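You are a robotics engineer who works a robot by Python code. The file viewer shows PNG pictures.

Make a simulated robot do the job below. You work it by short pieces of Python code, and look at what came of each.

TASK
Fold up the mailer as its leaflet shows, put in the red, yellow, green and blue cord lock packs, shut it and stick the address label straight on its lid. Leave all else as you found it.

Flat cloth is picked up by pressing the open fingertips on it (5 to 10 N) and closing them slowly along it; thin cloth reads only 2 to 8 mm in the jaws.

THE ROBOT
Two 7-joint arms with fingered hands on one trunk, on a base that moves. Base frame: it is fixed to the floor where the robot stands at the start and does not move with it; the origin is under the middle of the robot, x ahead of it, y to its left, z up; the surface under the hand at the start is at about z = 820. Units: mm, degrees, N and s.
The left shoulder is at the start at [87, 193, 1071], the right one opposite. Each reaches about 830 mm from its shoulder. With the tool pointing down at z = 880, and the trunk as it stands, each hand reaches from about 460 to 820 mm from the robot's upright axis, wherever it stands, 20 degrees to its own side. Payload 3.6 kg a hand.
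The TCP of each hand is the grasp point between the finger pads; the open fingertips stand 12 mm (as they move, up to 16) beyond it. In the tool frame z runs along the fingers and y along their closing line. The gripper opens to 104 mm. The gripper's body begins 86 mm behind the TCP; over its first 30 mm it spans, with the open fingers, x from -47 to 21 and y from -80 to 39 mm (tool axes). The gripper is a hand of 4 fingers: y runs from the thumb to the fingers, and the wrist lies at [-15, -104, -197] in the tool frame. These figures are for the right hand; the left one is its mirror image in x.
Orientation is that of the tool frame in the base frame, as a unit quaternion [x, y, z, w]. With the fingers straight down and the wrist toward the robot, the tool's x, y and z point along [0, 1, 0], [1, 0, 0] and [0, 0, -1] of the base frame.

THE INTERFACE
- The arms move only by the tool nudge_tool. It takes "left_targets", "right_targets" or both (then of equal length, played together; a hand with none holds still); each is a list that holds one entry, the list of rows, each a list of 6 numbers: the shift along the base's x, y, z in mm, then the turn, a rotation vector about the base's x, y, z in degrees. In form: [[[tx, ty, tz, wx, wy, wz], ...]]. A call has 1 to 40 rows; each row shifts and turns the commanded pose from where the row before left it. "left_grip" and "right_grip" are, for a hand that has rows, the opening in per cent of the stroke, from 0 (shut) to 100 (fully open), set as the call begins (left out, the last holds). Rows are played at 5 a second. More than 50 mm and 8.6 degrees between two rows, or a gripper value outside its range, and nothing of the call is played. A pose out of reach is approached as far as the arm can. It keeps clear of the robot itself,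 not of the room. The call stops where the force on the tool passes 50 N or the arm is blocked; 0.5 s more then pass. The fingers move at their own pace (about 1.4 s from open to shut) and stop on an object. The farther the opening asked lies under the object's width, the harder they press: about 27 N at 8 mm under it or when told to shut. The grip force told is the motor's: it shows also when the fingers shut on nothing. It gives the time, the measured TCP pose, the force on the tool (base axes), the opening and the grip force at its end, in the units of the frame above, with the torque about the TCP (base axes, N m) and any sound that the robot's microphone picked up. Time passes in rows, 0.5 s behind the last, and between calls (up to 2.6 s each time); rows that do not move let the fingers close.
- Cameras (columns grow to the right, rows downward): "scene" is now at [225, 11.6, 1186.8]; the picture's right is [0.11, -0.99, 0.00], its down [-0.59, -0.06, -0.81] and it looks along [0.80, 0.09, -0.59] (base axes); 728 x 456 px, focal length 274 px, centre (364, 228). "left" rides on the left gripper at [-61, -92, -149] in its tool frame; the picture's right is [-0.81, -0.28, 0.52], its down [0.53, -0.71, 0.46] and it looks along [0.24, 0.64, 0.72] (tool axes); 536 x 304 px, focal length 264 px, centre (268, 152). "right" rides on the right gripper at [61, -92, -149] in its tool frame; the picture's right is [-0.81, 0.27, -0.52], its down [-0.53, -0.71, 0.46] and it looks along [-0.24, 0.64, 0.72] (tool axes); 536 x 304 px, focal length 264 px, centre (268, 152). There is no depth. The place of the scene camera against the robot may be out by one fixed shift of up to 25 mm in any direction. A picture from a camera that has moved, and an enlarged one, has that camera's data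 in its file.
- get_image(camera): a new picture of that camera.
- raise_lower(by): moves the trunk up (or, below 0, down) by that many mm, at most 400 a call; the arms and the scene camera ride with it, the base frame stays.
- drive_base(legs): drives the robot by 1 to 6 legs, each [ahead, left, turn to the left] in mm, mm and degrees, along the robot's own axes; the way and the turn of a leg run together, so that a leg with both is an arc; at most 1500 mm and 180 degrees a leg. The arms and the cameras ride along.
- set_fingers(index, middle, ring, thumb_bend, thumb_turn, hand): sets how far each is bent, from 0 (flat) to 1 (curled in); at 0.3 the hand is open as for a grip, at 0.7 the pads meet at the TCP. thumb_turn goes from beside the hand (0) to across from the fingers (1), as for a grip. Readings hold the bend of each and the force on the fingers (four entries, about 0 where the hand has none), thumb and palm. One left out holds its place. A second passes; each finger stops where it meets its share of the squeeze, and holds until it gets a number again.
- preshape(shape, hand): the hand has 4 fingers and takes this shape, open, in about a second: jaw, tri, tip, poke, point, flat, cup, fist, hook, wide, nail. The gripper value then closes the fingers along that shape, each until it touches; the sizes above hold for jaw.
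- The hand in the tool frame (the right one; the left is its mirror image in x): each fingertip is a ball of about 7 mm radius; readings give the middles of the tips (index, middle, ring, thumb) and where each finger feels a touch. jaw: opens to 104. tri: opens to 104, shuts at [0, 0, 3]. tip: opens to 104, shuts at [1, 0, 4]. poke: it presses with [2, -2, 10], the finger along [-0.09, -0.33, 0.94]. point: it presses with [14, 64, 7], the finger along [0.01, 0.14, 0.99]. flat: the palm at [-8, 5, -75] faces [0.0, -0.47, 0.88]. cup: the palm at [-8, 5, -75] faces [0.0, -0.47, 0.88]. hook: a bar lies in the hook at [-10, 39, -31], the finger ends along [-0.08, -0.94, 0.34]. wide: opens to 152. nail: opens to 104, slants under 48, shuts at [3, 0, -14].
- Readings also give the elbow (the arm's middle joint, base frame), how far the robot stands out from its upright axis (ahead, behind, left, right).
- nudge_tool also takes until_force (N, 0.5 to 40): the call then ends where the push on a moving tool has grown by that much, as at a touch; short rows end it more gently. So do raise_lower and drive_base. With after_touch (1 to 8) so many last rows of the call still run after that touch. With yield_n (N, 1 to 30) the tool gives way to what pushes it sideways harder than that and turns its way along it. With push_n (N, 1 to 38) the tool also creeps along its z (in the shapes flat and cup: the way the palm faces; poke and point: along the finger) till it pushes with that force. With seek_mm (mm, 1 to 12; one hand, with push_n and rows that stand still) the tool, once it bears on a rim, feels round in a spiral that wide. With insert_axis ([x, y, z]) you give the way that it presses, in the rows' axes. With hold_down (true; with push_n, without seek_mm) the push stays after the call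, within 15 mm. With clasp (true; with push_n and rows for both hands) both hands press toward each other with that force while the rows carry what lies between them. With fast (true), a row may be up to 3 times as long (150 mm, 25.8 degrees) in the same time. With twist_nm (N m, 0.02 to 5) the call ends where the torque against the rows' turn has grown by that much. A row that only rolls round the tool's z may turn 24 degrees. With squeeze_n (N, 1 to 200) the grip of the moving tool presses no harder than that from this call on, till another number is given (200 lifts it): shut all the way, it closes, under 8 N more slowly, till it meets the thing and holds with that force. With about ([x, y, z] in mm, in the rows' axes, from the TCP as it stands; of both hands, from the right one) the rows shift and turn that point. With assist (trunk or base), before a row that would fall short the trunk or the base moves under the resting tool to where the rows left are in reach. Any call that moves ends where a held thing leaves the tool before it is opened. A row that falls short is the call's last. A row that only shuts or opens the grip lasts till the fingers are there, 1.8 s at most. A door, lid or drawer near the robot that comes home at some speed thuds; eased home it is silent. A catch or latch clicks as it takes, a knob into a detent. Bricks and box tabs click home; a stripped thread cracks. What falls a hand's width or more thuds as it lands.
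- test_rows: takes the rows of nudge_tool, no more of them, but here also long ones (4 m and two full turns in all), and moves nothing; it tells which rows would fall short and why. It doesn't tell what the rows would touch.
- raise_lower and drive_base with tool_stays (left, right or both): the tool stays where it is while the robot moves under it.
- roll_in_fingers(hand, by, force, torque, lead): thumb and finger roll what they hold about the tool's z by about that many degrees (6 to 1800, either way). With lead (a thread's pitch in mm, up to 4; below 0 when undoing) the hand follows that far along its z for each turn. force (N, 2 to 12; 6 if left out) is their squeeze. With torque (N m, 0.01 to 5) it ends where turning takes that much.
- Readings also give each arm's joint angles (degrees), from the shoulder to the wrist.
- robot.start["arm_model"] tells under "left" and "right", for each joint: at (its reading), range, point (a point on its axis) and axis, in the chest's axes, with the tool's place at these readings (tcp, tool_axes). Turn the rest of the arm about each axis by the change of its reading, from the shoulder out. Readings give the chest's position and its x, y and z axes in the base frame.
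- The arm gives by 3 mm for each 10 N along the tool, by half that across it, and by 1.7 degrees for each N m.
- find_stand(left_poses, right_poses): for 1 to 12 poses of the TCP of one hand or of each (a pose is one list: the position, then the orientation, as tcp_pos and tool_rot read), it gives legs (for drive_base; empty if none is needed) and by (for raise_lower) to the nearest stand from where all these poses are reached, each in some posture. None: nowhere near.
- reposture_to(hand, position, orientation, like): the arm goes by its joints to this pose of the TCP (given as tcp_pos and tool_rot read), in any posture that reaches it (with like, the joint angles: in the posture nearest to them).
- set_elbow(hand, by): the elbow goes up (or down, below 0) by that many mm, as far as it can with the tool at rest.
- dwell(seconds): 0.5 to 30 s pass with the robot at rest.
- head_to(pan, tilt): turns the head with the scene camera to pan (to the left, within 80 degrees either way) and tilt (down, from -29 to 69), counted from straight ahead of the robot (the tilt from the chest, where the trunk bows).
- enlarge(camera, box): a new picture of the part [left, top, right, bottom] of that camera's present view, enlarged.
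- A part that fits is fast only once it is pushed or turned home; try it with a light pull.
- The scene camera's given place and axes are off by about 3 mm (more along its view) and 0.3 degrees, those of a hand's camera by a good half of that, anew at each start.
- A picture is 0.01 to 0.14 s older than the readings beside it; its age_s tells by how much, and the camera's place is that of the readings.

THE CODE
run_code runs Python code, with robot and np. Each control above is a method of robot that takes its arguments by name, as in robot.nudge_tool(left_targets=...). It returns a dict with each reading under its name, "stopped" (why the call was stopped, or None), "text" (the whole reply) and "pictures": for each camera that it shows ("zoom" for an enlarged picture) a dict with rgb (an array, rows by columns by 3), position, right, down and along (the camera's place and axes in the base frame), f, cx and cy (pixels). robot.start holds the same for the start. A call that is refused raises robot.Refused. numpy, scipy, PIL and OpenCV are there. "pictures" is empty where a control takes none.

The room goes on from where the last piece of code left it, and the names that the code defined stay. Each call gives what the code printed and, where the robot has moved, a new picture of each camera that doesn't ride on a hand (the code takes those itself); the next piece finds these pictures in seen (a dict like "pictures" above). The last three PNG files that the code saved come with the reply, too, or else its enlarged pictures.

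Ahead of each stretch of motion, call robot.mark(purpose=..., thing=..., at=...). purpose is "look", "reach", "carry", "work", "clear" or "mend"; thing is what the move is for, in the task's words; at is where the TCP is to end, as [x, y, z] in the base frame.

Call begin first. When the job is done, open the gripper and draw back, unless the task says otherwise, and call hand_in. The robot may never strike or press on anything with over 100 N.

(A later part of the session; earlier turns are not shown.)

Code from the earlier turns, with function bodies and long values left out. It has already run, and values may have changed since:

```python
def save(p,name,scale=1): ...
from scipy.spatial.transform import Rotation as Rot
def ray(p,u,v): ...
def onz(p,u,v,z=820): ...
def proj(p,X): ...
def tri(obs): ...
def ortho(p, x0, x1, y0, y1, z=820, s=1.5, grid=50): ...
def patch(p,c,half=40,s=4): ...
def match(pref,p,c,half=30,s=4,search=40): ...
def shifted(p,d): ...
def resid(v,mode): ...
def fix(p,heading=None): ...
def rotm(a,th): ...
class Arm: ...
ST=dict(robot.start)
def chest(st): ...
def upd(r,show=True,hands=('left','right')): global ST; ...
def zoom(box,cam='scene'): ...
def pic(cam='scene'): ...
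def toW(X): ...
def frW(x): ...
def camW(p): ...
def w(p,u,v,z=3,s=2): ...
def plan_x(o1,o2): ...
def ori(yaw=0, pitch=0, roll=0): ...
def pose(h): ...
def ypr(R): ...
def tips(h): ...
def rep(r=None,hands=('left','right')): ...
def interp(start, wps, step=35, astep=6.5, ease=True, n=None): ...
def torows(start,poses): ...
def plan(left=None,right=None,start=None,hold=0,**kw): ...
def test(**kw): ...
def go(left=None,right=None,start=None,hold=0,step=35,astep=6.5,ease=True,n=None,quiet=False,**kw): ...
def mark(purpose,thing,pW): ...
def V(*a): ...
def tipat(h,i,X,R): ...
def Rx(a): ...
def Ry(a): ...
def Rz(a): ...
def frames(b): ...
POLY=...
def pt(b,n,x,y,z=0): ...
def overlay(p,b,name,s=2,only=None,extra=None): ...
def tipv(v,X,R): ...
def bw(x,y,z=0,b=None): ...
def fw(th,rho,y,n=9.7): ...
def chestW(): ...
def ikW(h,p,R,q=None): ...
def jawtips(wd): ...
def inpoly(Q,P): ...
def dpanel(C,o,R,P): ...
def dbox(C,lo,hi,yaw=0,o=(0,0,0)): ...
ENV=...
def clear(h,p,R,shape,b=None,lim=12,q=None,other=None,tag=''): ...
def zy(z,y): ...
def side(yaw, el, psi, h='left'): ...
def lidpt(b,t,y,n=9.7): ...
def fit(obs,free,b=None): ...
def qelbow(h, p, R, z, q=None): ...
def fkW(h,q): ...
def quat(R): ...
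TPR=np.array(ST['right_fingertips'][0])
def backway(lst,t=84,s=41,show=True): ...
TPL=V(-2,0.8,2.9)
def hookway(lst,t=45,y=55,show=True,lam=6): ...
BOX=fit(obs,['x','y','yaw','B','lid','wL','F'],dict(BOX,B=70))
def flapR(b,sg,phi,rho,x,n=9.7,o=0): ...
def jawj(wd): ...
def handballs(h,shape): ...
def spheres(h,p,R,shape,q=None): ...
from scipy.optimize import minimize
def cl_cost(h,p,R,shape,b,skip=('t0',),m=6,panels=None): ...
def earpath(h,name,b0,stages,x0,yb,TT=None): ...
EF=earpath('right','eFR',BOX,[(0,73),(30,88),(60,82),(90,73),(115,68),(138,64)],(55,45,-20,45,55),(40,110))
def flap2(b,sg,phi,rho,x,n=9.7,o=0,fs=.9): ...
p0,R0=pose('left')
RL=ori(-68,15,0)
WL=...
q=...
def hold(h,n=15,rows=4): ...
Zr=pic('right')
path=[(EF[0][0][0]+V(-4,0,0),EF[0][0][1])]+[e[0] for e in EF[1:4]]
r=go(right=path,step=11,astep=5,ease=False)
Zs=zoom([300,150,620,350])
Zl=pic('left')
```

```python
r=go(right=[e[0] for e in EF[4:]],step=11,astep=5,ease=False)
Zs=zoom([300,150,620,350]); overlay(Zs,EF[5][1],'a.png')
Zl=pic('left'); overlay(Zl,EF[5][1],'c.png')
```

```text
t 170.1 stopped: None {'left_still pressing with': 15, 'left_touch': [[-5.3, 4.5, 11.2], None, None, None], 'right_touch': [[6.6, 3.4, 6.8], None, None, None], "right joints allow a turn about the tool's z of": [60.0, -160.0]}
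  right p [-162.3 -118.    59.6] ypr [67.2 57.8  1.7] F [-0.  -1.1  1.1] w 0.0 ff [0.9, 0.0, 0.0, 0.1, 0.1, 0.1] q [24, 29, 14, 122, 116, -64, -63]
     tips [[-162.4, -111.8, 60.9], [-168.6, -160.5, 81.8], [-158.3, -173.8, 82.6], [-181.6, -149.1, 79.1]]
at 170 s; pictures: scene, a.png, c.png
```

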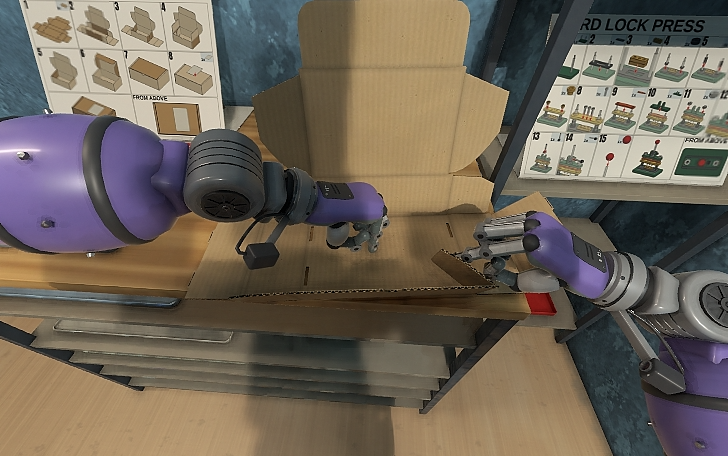

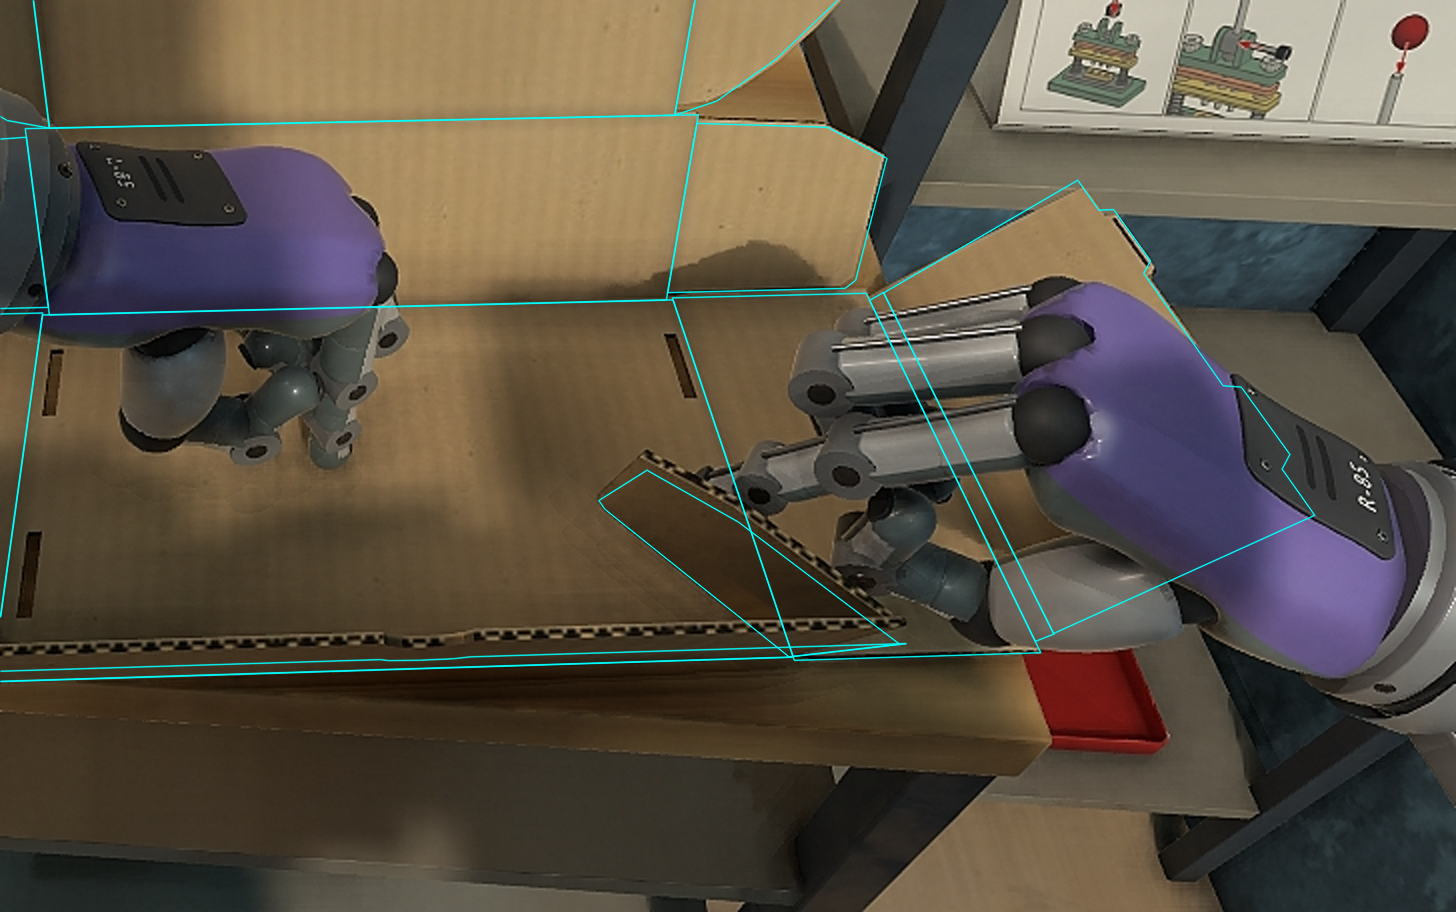

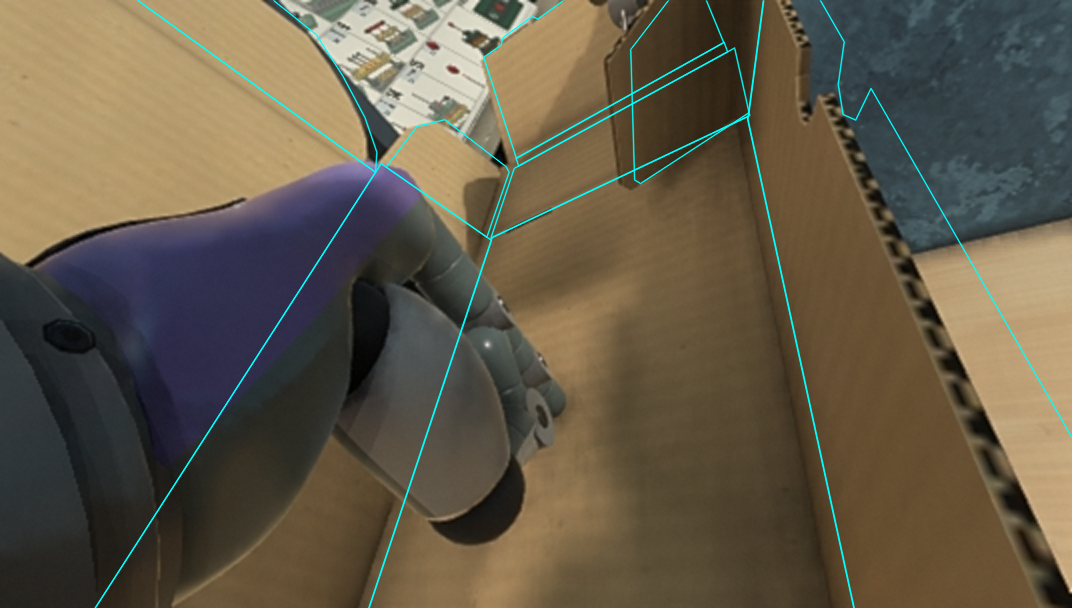

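```python
BOX.update(eFR=70,F=72,sR=43,iR=3)
EB=earpath('right','eBR',BOX,[(0,75),(30,82),(60,80),(90,75),(115,72),(138,69)],[80,45,20,50,56],(45,85))
oth=spheres('left',*pose('left'),'poke'); q=None
for (p,R),b,x in EB: q=clear('right',p,R,'poke',b,lim=16,q=q,other=oth,tag=str(np.round(x)))
Rr=EF[3][0][1]
WB=[EF[4][0],EF[3][0],tipv(TPR,pt(dict(BOX,eFR=62),'eFR',-44,-52,-9.7),ori(62,54,-12)),(V(-120,-205,80),ori(68,50,-4)),(V(-60,-232,92),ori(75,47,6)),(V(-10,-240,82),ori(80,47,12)),(V(6,-226,66),EB[0][0][1]),(EB[0][0][0]+V(4,0,0),EB[0][0][1])]
def dense(ws,k=3):
    out=[]
    for (a,A),(b,B) in zip(ws[:-1],ws[1:]):
        rv=Rot.from_matrix(B@A.T).as_rotvec()
        for f in np.arange(1,k+1)/k: out.append((a+(b-a)*f,Rot.from_rotvec(rv*f).as_matrix()@A))
    return out
q=None
for a in dense(WB[2:],2): q=clear('right',*a,'poke',BOX,lim=14,q=q,other=oth)
test(right=WB)
```

```text
[84. 44. 29. 56. 57.] r p [1, -200, 55] q [90, 32, -21, 39, 117, -102, -59]  wrist/rack:-1 t0/eBR:0 f0/eBR:5 th/eBR:10 palm/post:14 th/iR:15
[83. 33. 35. 45. 50.] r p [-34, -192, 50] q [86, 36, -24, 53, 116, -102, -47]  t0/eBR:0 f0/eBR:6 th/iR:6 wrist/rack:12 th/eBR:14
[81. 36. 36. 44. 50.] r p [-54, -178, 53] q [76, 39, -19, 67, 120, -94, -41]  t0/eBR:0 f0/eBR:6 f1/wR:7 f0/wR:11 palm/wR:12 th/iR:14
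[77. 40. 37. 43. 51.] r p [-63, -155, 58] q [68, 40, -15, 79, 121, -84, -36]  t0/eBR:0 f0/eBR:5 flange/iR:6 f2/wR:7 f1/wR:8 f1/eBR:11 palm/wR:11
[71. 43. 31. 44. 50.] r p [-59, -133, 61] q [60, 41, -12, 91, 118, -71, -36]  t0/eBR:0 f0/eBR:6 f2/wR:6 palm/wR:6 flange/iR:7 f1/eBR:11 f2/eBR:13 f2/B:14
[68. 45. 25. 44. 50.] r p [-49, -114, 59] q [57, 39, -11, 95, 114, -65, -39]  t0/eBR:0 f2/wR:6 f2/lid:7 f0/eBR:7 flange/iR:7 f2/eBR:8 f1/eBR:9 arm/iR:9 palm/wR:9 f2/B:12
 r p [-136, -193, 69] q [29, 36, 22, 115, 119, -70, -69]  th/iR:9 t0/eFR:13
 r p [-120, -205, 80] q [36, 41, 18, 108, 121, -73, -65]  th/iR:11
 r p [-90, -218, 86] q [47, 44, 10, 97, 123, -78, -63]  
 r p [-60, -232, 92] q [60, 45, 1, 83, 124, -85, -62]  
 r p [-35, -236, 87] q [70, 43, -6, 71, 123, -90, -63]  
 r p [-10, -240, 82] q [80, 39, -11, 56, 121, -97, -66]  
 r p [-2, -233, 74] q [88, 36, -17, 44, 119, -102, -63]  
 r p [6, -226, 66] q [98, 31, -23, 25, 115, -108, -65]  wrist/rack:-8 palm/post:6 palm/rack:9 t0/eBR:10 flange/rack:11 f2/post:12
 r p [5, -213, 60] q [95, 31, -22, 31, 116, -106, -62]  wrist/rack:-6 t0/eBR:3 palm/post:8 flange/rack:13 palm/rack:13
 r p [5, -200, 55] q [92, 31, -21, 36, 116, -103, -61]  wrist/rack:-4 t0/eBR:3 f0/eBR:8 palm/post:10 th/eBR:11
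every row is in reach
right fingertips at the last pose, as now bent (base frame): [[397.0, -781.0, 877.0], [410.0, -827.0, 899.0], [423.0, -839.0, 893.0], [397.0, -819.0, 902.0]]
at 170 s; pictures: scene
```

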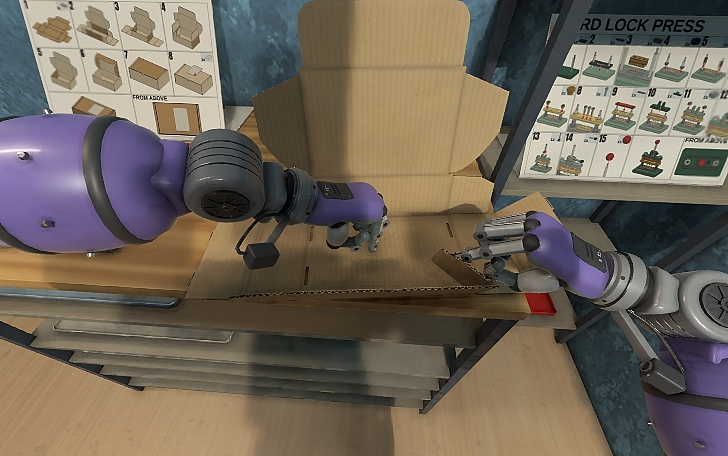

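```python
def cl_cost(h,p,R,shape,b,skip=('t0',),m=6,panels=None):
    C,r,n=handballs(h,shape); C=p+C@R.T; k=np.array([x not in skip for x in n]); c=0
    for nm,(o,Rp) in frames(b).items():
        if panels and nm not in panels: continue
        d=dpanel(C[k],o,Rp,POLY[nm])-r[k]; c+=(np.maximum(0,m-d)**2).sum()
    for nm,mm in(('table',14),('post',30),('rack',35),('tray',14),('leaflet',25)): c+=(np.maximum(0,mm-(dbox(C[k],*ENV[nm])-r[k]))**2).sum()
    return c
EB=earpath('right','eBR',BOX,[(0,75),(30,82),(60,80),(90,75),(115,72),(138,69)],[80,48,12,54,62],(45,85))
q=None
for (p,R),b,x in EB: q=clear('right',p,R,'poke',b,lim=30 if b['eBR']<20 else 14,q=q,other=oth,tag=str(np.round(x)))
R0_=EB[0][0][1]; p0_=EB[0][0][0]
WB=[EF[4][0],EF[3][0],tipv(TPR,pt(dict(BOX,eFR=62),'eFR',-44,-52,-9.7),ori(62,54,-12)),(V(-120,-205,80),ori(68,50,-6)),(V(-60,-228,90),ori(73,48,0)),(V(-12,-234,78),ori(77,48,5)),(V(p0_[0]+3,-224,64),R0_),(p0_+V(3,0,0),R0_)]
q=None
for a in dense(WB[2:],2): q=clear('right',*a,'poke',BOX,lim=25,q=q,other=oth)
test(right=WB)
```

```text
[76. 40. 18. 56. 62.] r p [0, -205, 55] q [79, 37, -15, 60, 115, -91, -58]  t0/eBR:0 f0/eBR:5 th/iR:7 th/eBR:14 t3/eBR:19 f1/eBR:26 f1/wR:27 f0/wR:27
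[76. 33. 33. 44. 49.] r p [-33, -191, 50] q [79, 39, -19, 63, 116, -94, -44]  t0/eBR:0 f0/eBR:5 th/iR:5 th/eBR:10
[76. 37. 34. 44. 50.] r p [-54, -178, 53] q [70, 41, -15, 75, 119, -88, -39]  t0/eBR:0 f0/eBR:6 f1/wR:10
[74. 41. 33. 44. 50.] r p [-62, -155, 58] q [64, 41, -12, 84, 120, -80, -37]  t0/eBR:0 f0/eBR:6 flange/iR:7 f2/wR:8 f1/wR:13 palm/wR:13
[71. 43. 30. 44. 50.] r p [-59, -133, 60] q [60, 40, -11, 91, 117, -72, -37]  t0/eBR:0 f0/eBR:6 f2/wR:6 palm/wR:6 flange/iR:7 f1/eBR:11 f2/eBR:13
[69. 45. 24. 44. 50.] r p [-49, -114, 59] q [58, 38, -10, 94, 114, -66, -40]  t0/eBR:0 f2/wR:6 f2/lid:7 f0/eBR:7 arm/iR:7 f2/eBR:8 flange/iR:8 f1/eBR:9 palm/wR:9 f2/B:12
 r p [-136, -193, 69] q [29, 36, 22, 115, 119, -71, -70]  th/iR:9 t0/eFR:13 f0/eFR:19
 r p [-120, -205, 80] q [35, 40, 18, 109, 121, -73, -67]  th/iR:11
 r p [-90, -216, 85] q [45, 43, 11, 99, 122, -77, -66]  th/iR:17
 r p [-60, -228, 90] q [56, 44, 4, 87, 123, -82, -66]  th/iR:21
 r p [-36, -231, 84] q [64, 42, -1, 77, 122, -86, -68]  th/iR:15
 r p [-12, -234, 78] q [73, 40, -6, 65, 121, -91, -70]  th/iR:12 t0/eBR:20
 r p [-4, -229, 71] q [78, 39, -11, 61, 118, -92, -65]  t0/eBR:11 th/iR:12
 r p [3, -224, 64] q [82, 38, -16, 56, 116, -94, -60]  t0/eBR:6 th/iR:15 f0/eBR:21
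 r p [3, -215, 60] q [81, 38, -16, 57, 115, -92, -59]  t0/eBR:1 f0/eBR:13 th/iR:13 th/eBR:24
 r p [3, -205, 55] q [80, 37, -16, 59, 115, -91, -59]  t0/eBR:2 f0/eBR:6 th/iR:10 th/eBR:14 t3/eBR:20
every row is in reach
right fingertips at the last pose, as now bent (base frame): [[395.0, -786.0, 877.0], [400.0, -830.0, 906.0], [412.0, -844.0, 904.0], [387.0, -820.0, 906.0]]
at 170 s; pictures: scene
```

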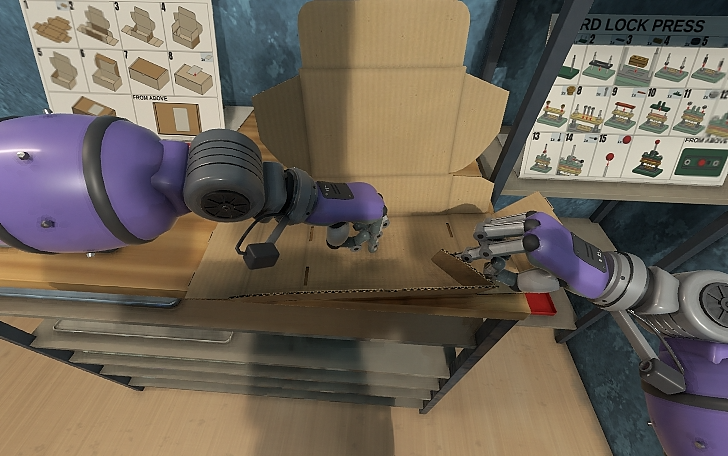

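```python
WB[-3]=(V(-8,-236,78),WB[-3][1]); WB[-2]=(V(9,-226,65),R0_); WB[-1]=(p0_+V(7,0,1),R0_)
mark('reach','mailer back right ear',WB[-1][0])
r=go(right=WB,step=22,astep=6.5)
Zs=zoom([300,130,620,330]); overlay(Zs,BOX,'a.png',extra=tips('right'))
Zr=pic('right'); overlay(Zr,BOX,'b.png')
```

```text
t 174.1 stopped: None {'left_still pressing with': 15, 'left_touch': [[-3.7, 7.1, 11.0], None, None, None], "right joints allow a turn about the tool's z of": [200.0, -30.0]}
  right p [   8.3 -204.2   56.8] ypr [76.  39.5 18.4] F [ 1.2 -0.3 -0.4] w 0.0 ff [0.0, 0.0, 0.1, 0.1, 0.0, 0.1] q [81, 36, -15, 58, 113, -92, -59]
     tips [[5.7, -202.3, 55.1], [20.3, -240.6, 86.3], [33.1, -251.5, 85.2], [4.8, -232.4, 86.9]]
at 174 s; pictures: scene, a.png, b.png
```

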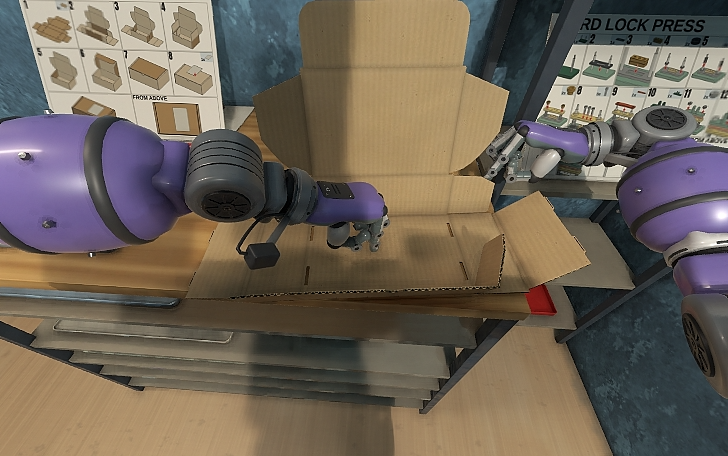

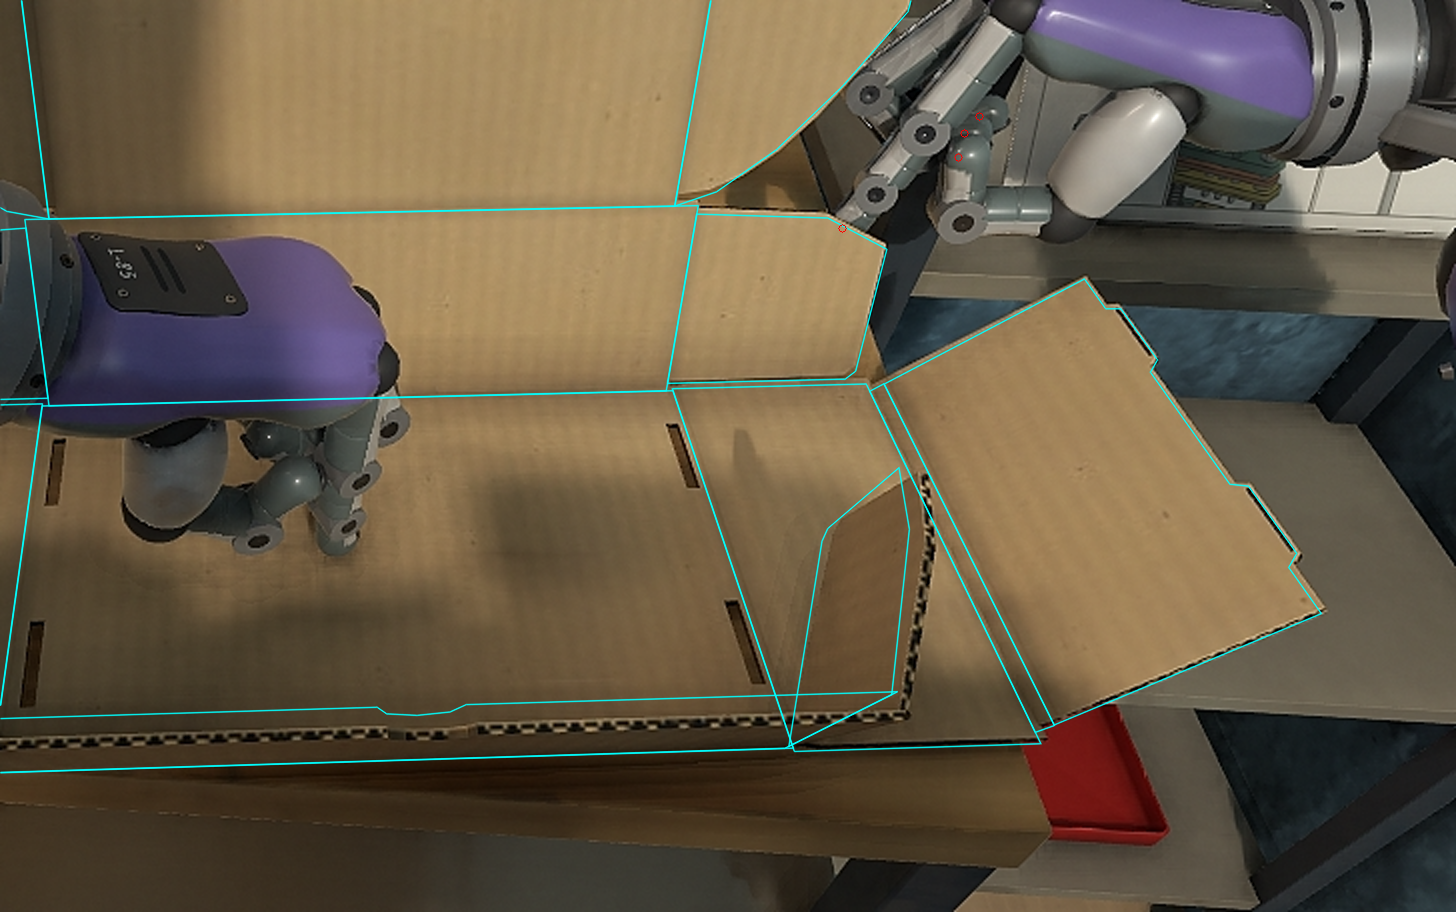

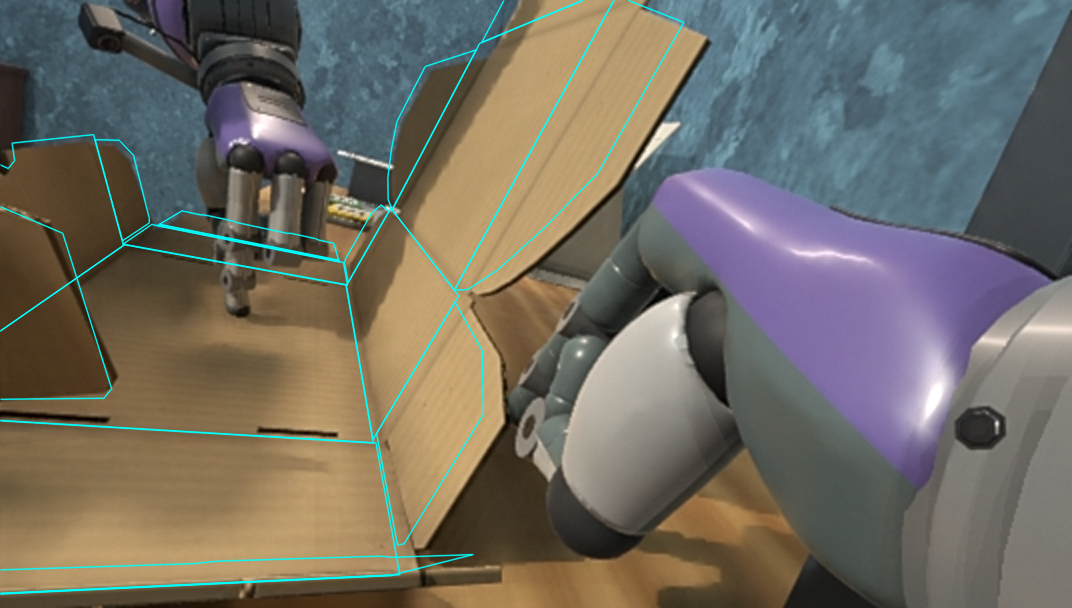

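```python
BOX.update(F=67,eFR=67)
path=[(V(-6,-199,53),ori(76,39,22))]+[e[0] for e in EB[1:4]]
mark('work','mailer back right ear',EB[-1][0][0])
r=go(right=path,step=11,astep=5,ease=False)
Zs=zoom([300,130,620,330]); overlay(Zs,EB[3][1],'a.png',extra=tips('right'))
Zr=pic('right'); overlay(Zr,EB[3][1],'b.png')
```

```text
t 177.2 stopped: None {'left_still pressing with': 15, 'left_touch': [[-4.1, 6.7, 11.2], None, None, None], 'right_touch': [[4.6, 6.1, 12.6], None, None, None], "right joints allow a turn about the tool's z of": [220.0, -60.0]}
  right p [ -61.2 -154.6   58.2] ypr [74.1 41.4 32.9] F [ 0.4 -1.5  0.3] w 0.0 ff [1.1, 0.0, 0.0, 0.1, 0.1, 0.1] q [63, 40, -11, 84, 119, -80, -37]
     tips [[-62.2, -148.5, 58.7], [-44.8, -194.1, 80.8], [-33.2, -205.2, 75.7], [-59.2, -185.4, 85.7]]
at 177 s; pictures: scene, a.png, b.png
```

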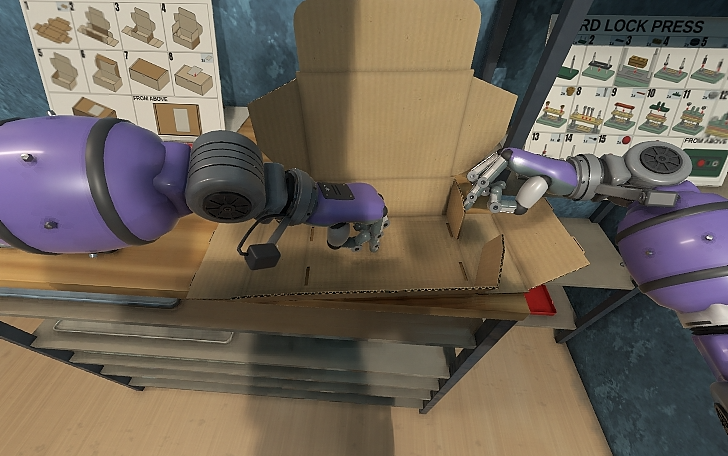

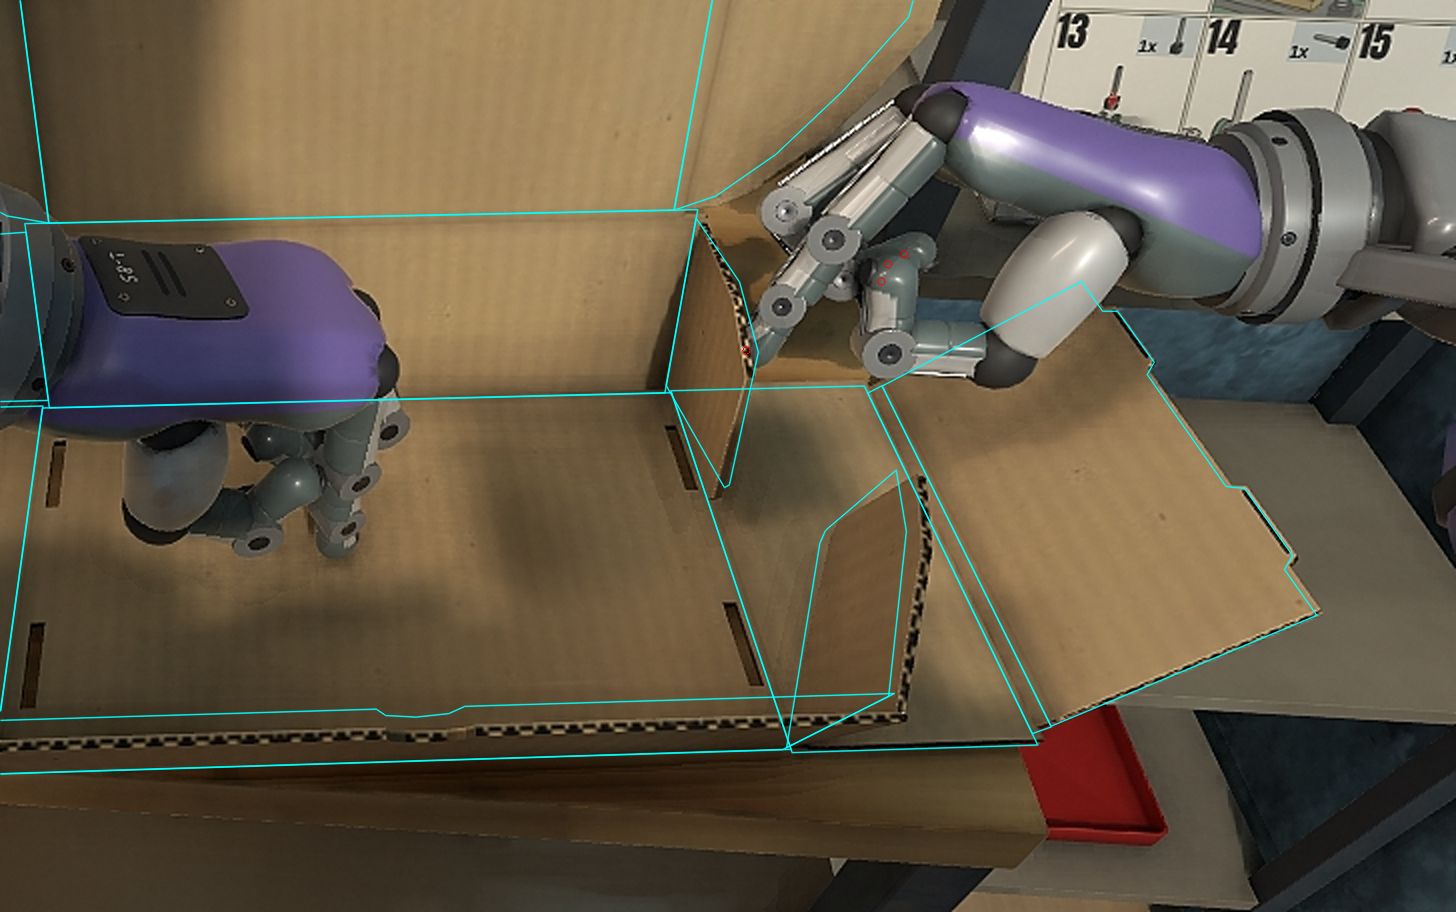

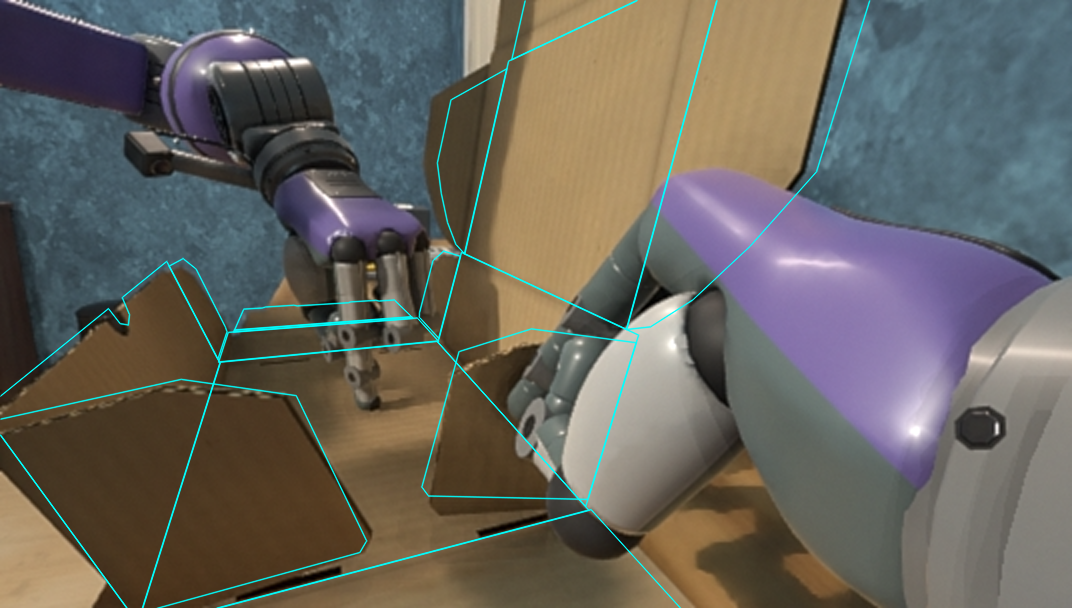

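```python
r=go(right=[e[0] for e in EB[4:]],step=11,astep=5,ease=False)
Zs=zoom([300,130,620,330]); bb=dict(EB[5][1],F=67,eFR=67); overlay(Zs,bb,'a.png',extra=tips('right'))
Zr=pic('right'); overlay(Zr,bb,'b.png')
Zl=pic('left'); overlay(Zl,bb,'c.png')
```

```text
t 178.5 stopped: None {'left_still pressing with': 15, 'left_touch': [[-3.6, 6.6, 10.9], None, None, None], 'right_touch': [[-3.1, 4.1, 10.1], None, None, None], "right joints allow a turn about the tool's z of": [200.0, -130.0]}
  right p [ -47.9 -114.9   59.7] ypr [69.4 44.8 23.7] F [ 0.7 -0.8 -0.1] w 0.0 ff [0.8, 0.0, 0.0, 0.0, 0.1, 0.0] q [58, 37, -9, 94, 113, -68, -40]
     tips [[-48.7, -111.3, 59.9], [-40.1, -155.7, 84.4], [-29.0, -170.1, 81.6], [-54.1, -145.5, 86.9]]
at 179 s; pictures: scene, a.png, b.png, c.png
```

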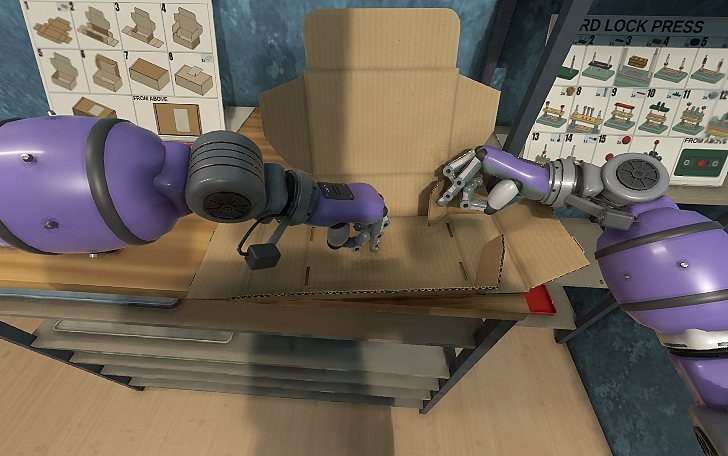

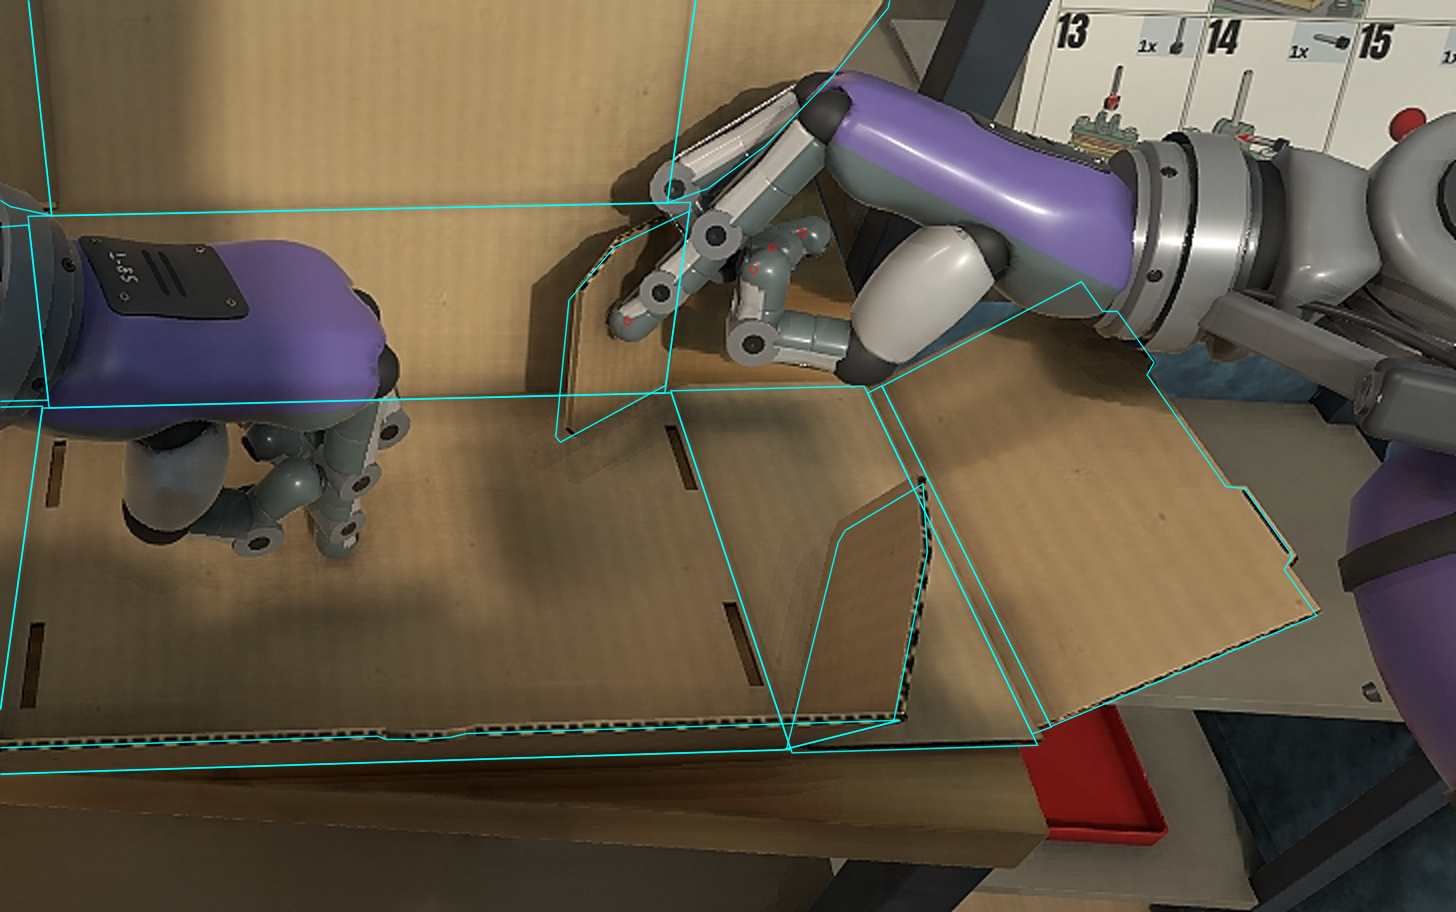

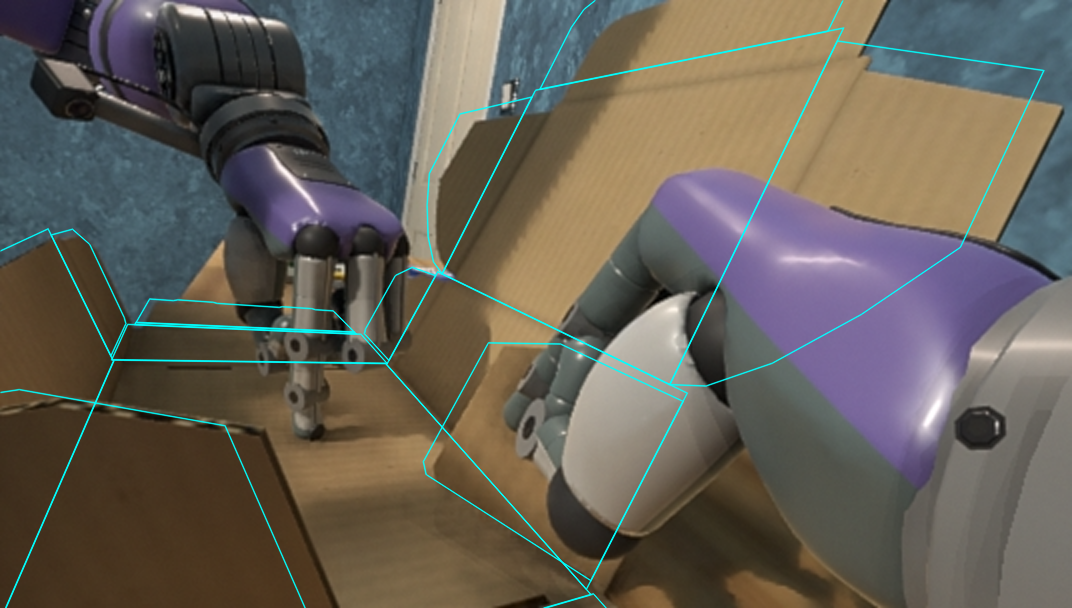

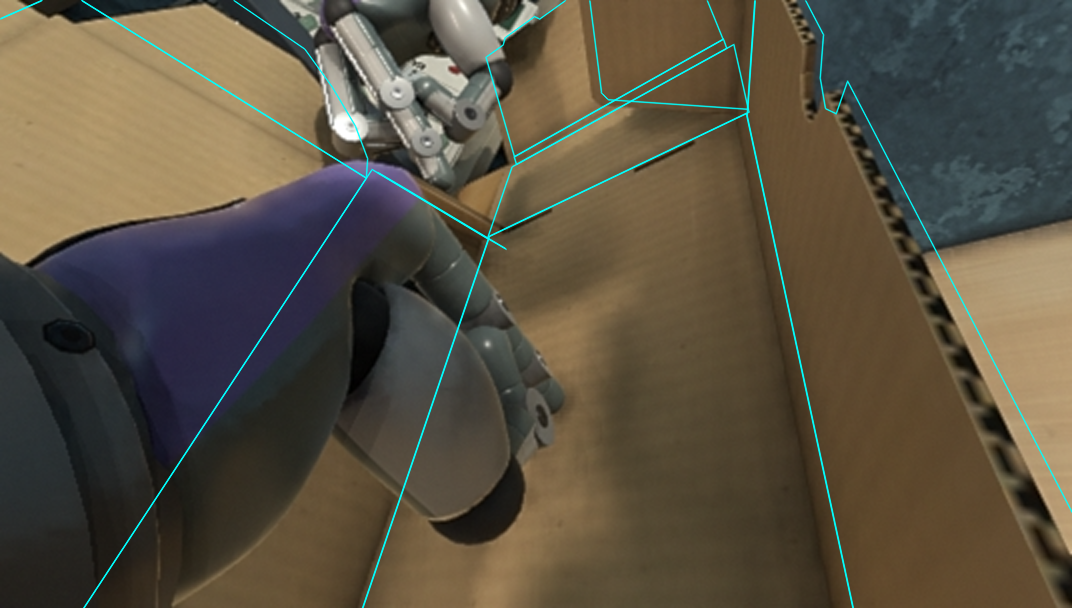

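```python
BOX.update(B=72,eBR=68,F=68,eFR=67)
for o_ in (104,60,40,10): print(o_, jawj(o_))
print(POLY['eFR'],POLY['iR'],POLY['oR'],POLY['sR'],POLY['wR'])
print(robot.start['arm_model']['right'])
print(ST['chest'] if 'chest' in ST else [k for k in ST])
```

```text
104 {'f': [[array([  9.,  33., -81.]), array([  7.4,  54. , -38.4]), array([  6.6,  57.9, -15.6]), array([ 6. , 59. ,  3.5])], [array([-11.,  33., -81.]), array([-11. ,  54.1, -38.5]), array([-11. ,  57.9, -15.6]), array([-11. ,  59. ,   3.5])], [array([-30.,  33., -81.]), array([-28.9,  57.1, -41.7]), array([-28.4,  59.7, -19.4]), array([-28. ,  59. ,  -0.5])]], 't': [array([  2., -31., -98.]), array([  1.1, -53.9, -54.6]), array([  0.4, -58.9, -21.3]), array([  0. , -59. ,   2.5])]}
60 {'f': [[array([  9.,  33., -81.]), array([  7.4,  45.9, -36.7]), array([  6.6,  42.6, -14.6]), array([ 6. , 37. ,  3.5])], [array([-11.,  33., -81.]), array([-11. ,  46. , -36.7]), array([-11. ,  42.7, -14.6]), array([-11. ,  37. ,   3.5])], [array([-30.,  33., -81.]), array([-28.9,  48.4, -39. ]), array([-28.4,  44.1, -17.8]), array([-28. ,  37. ,  -0.5])]], 't': [array([  2., -31., -98.]), array([  1.1, -47. , -52.6]), array([  0.4, -43.6, -20.1]), array([  0. , -37. ,   2.5])]}
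40 {'f': [[array([  9.,  33., -81.]), array([  7.4,  40.5, -35.5]), array([  6.6,  34.7, -13.8]), array([ 6. , 27. ,  3.5])], [array([-11.,  33., -81.]), array([-11. ,  40.6, -35.5]), array([-11. ,  34.7, -13.8]), array([-11. ,  27. ,   3.5])], [array([-30.,  33., -81.]), array([-28.9,  43. , -37.4]), array([-28.4,  36.2, -16.8]), array([-28. ,  27. ,  -0.5])]], 't': [array([  2., -31., -98.]), array([  1.1, -42.5, -51.2]), array([  0.4, -35.9, -19.3]), array([  0. , -27. ,   2.5])]}
10 {'f': [[array([  9.,  33., -81.]), array([  7.4,  30.5, -34.1]), array([  6.6,  21.6, -13. ]), array([ 6. , 12. ,  3.5])], [array([-11.,  33., -81.]), array([-11. ,  30.5, -34.1]), array([-11. ,  21.6, -13. ]), array([-11. ,  12. ,   3.5])], [array([-30.,  33., -81.]), array([-28.9,  33.3, -35.4]), array([-28.4,  23.2, -15.6]), array([-28. ,  12. ,  -0.5])]], 't': [array([  2., -31., -98.]), array([  1.1, -34.2, -49.5]), array([  0.4, -23.3, -18.3]), array([  0. , -12. ,   2.5])]}
[(-3.3, 0), (-3.3, -69), (-6.7, -72.3), (-57, -72), (-69.5, -47.5), (-72, 0)] [(-73.3, 0), (73.3, 0), (70.7, -73.8), (55, -73.8), (52, -77.4), (27, -77.4), (24, -73.8), (-24, -73.8), (-27, -77.4), (-52, -77.4), (-55, -73.8), (-70.7, -73.8)] [(-77.4, 0), (77.4, 0), (77.4, -75.8), (-77.4, -75.8)] [(-73.5, 0), (73.5, 0), (73.5, -5.7), (-73.5, -5.7)] [(0, 0), (5, -14), (20, -32), (42, -50), (66, -65.5), (119, -65.5), (141.5, 0)]
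{'at': [137.23, 39.08, -56.55, 129.98, -93.59, 115.16, -95.35], 'range': [[-66.0, 170.0], [-23.0, 147.0], [-147.0, 147.0], [2.0, 144.0], [-164.0, 164.0], [-115.0, 115.0], [-172.0, 172.0]], 'point': [[20.0, -124.6, 0.0], [20.0, -192.6, 0.0], [69.3, -251.6, 53.3], [183.1, -370.4, 200.0], [159.4, -289.3, 246.9], [86.0, -112.8, 289.3], [138.1, -112.8, 271.7]], 'axis': [[0.0, -1.0, 0.0], [0.7341, 0.0, -0.6791], [0.5271, -0.6304, 0.5698], [-0.8485, -0.4278, 0.3116], [-0.3749, 0.9014, 0.2166], [-0.3197, 0.0936, -0.9429], [0.947, -0.0006, -0.3212]], 'slides': [False, False, False, False, False, False, False], 'tcp': [283.4, -97.9, 185.1], 'tool_axes': [[0.0007, 1.0, 0.0001], [0.8264, -0.0006, 0.563], [0.563, -0.0003, -0.8264]]}
['stopped', 'text', 'time_s', 'left_tcp_pos', 'left_tool_rot', 'left_contact_force', 'left_ft_torque', 'left_gripper_width', 'left_finger_force', 'left_shape', 'left_bend', 'left_finger forces', 'left_fingertips', 'left_joint angles', 'left_elbow', 'right_tcp_pos', 'right_tool_rot', 'right_contact_force', 'right_ft_torque', 'right_gripper_width', 'right_finger_force', 'right_shape', 'right_bend', 'right_finger forces', 'right_fingertips', 'right_joint angles', 'right_elbow', 'trunk travel left (down, up)', 'robot x, y, heading', 'stands out', 'chest position', 'chest axes', 'head pan, tilt', 'pictures', 'arm_model', "left joints allow a turn about the tool's z of", "right joints allow a turn about the tool's z of", 'left_mean force', 'left_still pressing with', 'left_touch', 'right_mean force', 'stopped in row 7 (right hand)', 'right_touch', 'stopped in row 4 (left hand)', 'stopped in row 6 (right hand)', 'stopped in row 5 (left hand)', 'right_still pressing with']
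at 179 s; pictures: none, as the robot has not moved
```

```python
def sideb(b,sg,o,phi,wall=None,ear=None,fs=None):
    n='L' if sg>0 else 'R'; s=min(phi*.92,92) if fs is None else phi*fs
    bb=dict(b); bb.update({'o'+n:o,'s'+n:s,'i'+n:phi-s})
    e=ear if ear is not None else float(np.interp(o,[0,58,90],[0,0,97]))
    for k in('eF','eB'): bb[k+n]=max(b[k+n],e) if ear is None else e
    if wall is not None: bb['F']=bb['B']=wall
    return bb
def thumbtip(w_,h='right'): return np.array(jawj(w_)['t'][3])
def upath(h,sg,b0,stages,x0,yb,w_=104,xrel=0):
    n='L' if sg>0 else 'R'; out=[]; x=np.array(x0,float)
    for o,phi,pan,rho in stages:
        b=sideb(b0,sg,o,phi); X=pt(b,pan+n,xrel,sg*rho,-10.2); xp=x.copy()
        mk=lambda v: tipv(thumbtip(w_),X,ori(*v))
        f=lambda v: cl_cost(h,*mk(v),w_,b,skip=('t3',),m=7)+.01*((v-xp)**2).sum()+.004*((v-np.array(x0))**2).sum()
        x=minimize(f,x,method='L-BFGS-B',bounds=[yb,(35,85),(-25,25)],options=dict(eps=.3,maxfun=400)).x
        out.append((mk(x),b,x.copy(),X))
    return out
U=upath('right',-1,BOX,[(0,48,'i',8),(8,60,'i',6),(20,55,'o',74),(40,47,'o',68),(60,46,'o',66),(78,46,'o',66),(90,46,'o',66)],[80,62,0],(65,90))
oth=spheres('left',*pose('left'),'poke'); q=None
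for (p,R),b,x,X in U: q=clear('right',p,R,104,b,lim=16,q=q,other=oth,tag=str(np.round(x))+str(np.round(X)))
```

```text
[81. 66.  0.][-101. -238.    6.] r p [-97, -217, 61] q [49, 35, 9, 80, 134, -92, -77]  t3/iR:0 t3/sR:4 th/iR:7 t3/oR:10 t3/table:10
[80. 65.  0.][-101. -235.   20.] r p [-97, -212, 75] q [49, 35, 9, 83, 134, -89, -75]  t3/iR:0 t3/sR:2 t3/oR:8 th/iR:13
[80. 64. -0.][-101. -219.   18.] r p [-97, -195, 72] q [48, 34, 8, 87, 132, -87, -74]  t3/oR:0 t3/sR:2 t3/iR:6 th/sR:9 th/iR:9 t3/table:11 th/oR:12
[80. 63. -0.][-102. -204.   39.] r p [-98, -180, 92] q [49, 35, 8, 92, 131, -83, -71]  t3/oR:0 t3/sR:5 t3/iR:8 th/sR:9 th/iR:9 th/oR:10
[80. 63. -0.][-102. -187.   55.] r p [-98, -163, 108] q [49, 35, 7, 96, 130, -79, -68]  t3/oR:0 t3/sR:7 th/oR:12 th/sR:12 t3/iR:12 t2/iR:13 f1/iR:14 f2/iR:14 th/iR:15
[80. 63. -0.][-103. -169.   65.] r p [-98, -145, 119] q [50, 34, 5, 100, 129, -76, -65]  t3/oR:0 t3/sR:7 t3/iR:12 th/oR:16 t1/iR:16
[80. 62. -0.][-103. -156.   69.] r p [-99, -131, 122] q [50, 33, 4, 102, 127, -74, -64]  t3/oR:0 t3/sR:7 t3/iR:12
at 179 s; pictures: none, as the robot has not moved
```

```python
RU=ori(81,66,0)
WA=[EB[4][0],EB[3][0],tipv(TPR,pt(dict(BOX,eBR=60,B=75),'eBR',44,-53,-9.7),ori(76,40,26)),(V(-66,-215,80),ori(78,50,14)),(V(-92,-280,114),ori(80,62,2))]
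q=None
for a in dense(WA[2:],2): q=clear('right',*a,'poke',BOX,lim=20,q=q,other=oth)
clear('right',*WA[-1],104,BOX,lim=25,q=q)
TH=thumbtip(104)
WU0=[tipv(TH,V(-100,-292,36),ori(81,65,0)),tipv(TH,V(-101,-262,10),RU),tipv(TH,V(-101,-238,-1),RU)]
for a in dense([WA[-1]]+WU0,2): q=clear('right',*a,104,BOX,lim=20,q=q,other=oth)
test(right=WA+WU0+[u[0] for u in U])
```

```text
r p [-59, -197, 68] q [63, 42, -6, 80, 122, -85, -51]  th/iR:7 t0/eBR:19
 r p [-66, -215, 80] q [60, 42, -1, 81, 126, -86, -58]  th/iR:11
 r p [-79, -248, 97] q [57, 43, 5, 78, 131, -91, -64]  
 r p [-92, -280, 114] q [57, 43, 10, 74, 136, -96, -70]  
 r p [-92, -280, 114] q [57, 43, 10, 74, 136, -96, -70]  t3/iR:19
 r p [-94, -275, 102] q [55, 41, 11, 74, 137, -97, -72]  t3/iR:14
 r p [-96, -270, 91] q [54, 40, 11, 73, 137, -98, -75]  t3/iR:17
 r p [-97, -255, 78] q [53, 38, 11, 75, 136, -97, -76]  t3/iR:15
 r p [-98, -241, 65] q [51, 36, 10, 76, 135, -95, -78]  t3/iR:14 th/iR:20
 r p [-98, -229, 59] q [50, 35, 10, 77, 134, -94, -78]  t3/iR:9 t3/sR:15 th/iR:15
 r p [-98, -217, 54] q [50, 34, 9, 79, 134, -93, -78]  t3/iR:4 t3/sR:5 t3/oR:9 t3/table:9 th/iR:10
every row is in reach
right fingertips at the last pose, as now bent (base frame): [[301.0, -701.0, 939.0], [298.0, -747.0, 961.0], [309.0, -761.0, 961.0], [285.0, -737.0, 957.0]]
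at 179 s; pictures: scene
```

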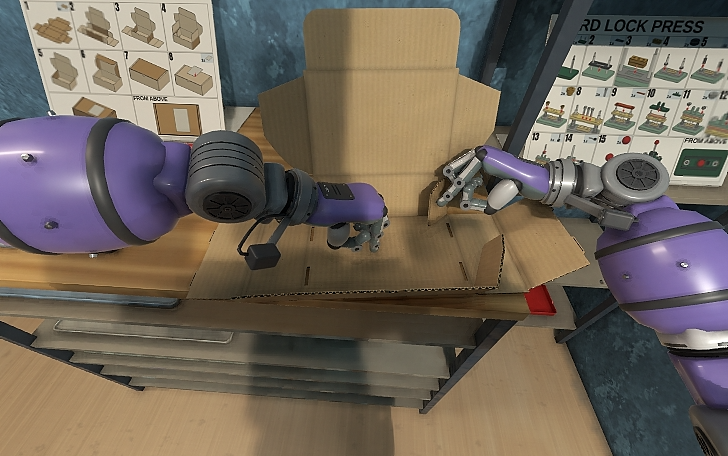

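```python
WA[-1]=(V(-92,-285,117),WA[-1][1])
mark('reach','mailer right side wall',WU0[-1][0])
r=go(right=WA,step=24,astep=6.5,quiet=True)
r=upd(robot.preshape(shape='jaw',hand='right')); rep(r,['right'])
r=go(right=WU0,step=22)
Zs=zoom([300,130,620,330]); overlay(Zs,BOX,'a.png',extra=tips('right'))
Zr=pic('right'); overlay(Zr,BOX,'b.png',extra=tips('right'))
Zl=pic('left'); overlay(Zl,BOX,'c.png')
```

```text
t 182.5 stopped: None {'left_still pressing with': 15, 'left_touch': [[-4.0, 7.3, 10.5], None, None, None]}
  right p [ -92.9 -281.9  117.5] ypr [79.6 62.1  2. ] F [ 0.2  0.5 -0.1] w 94.0 ff [0.1, 0.0, 0.0, 0.0, 0.1, 0.0] q [57, 42, 12, 74, 136, -97, -69]
     tips [[-90.4, -252.9, 163.4], [-75.6, -257.0, 160.6], [-59.8, -261.6, 160.7], [-99.3, -306.4, 66.3]]
t 184.3 stopped: None {'left_still pressing with': 15, 'left_touch': [[-4.6, 7.0, 11.3], None, None, None], "right joints allow a turn about the tool's z of": [100.0, -90.0]}
  right p [ -97.  -219.5   51.8] ypr [81.2 66.   0.3] F [0.6 0.2 0.2] w 103.7 ff [0.1, 0.1, 0.0, 0.1, 0.1, 0.0] q [50, 33, 9, 78, 133, -94, -78]
     tips [[-98.8, -192.6, 105.2], [-81.0, -193.9, 103.4], [-66.2, -199.6, 106.2], [-100.6, -241.5, -2.7]]
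at 184 s; pictures: scene, a.png, b.png, c.png
```

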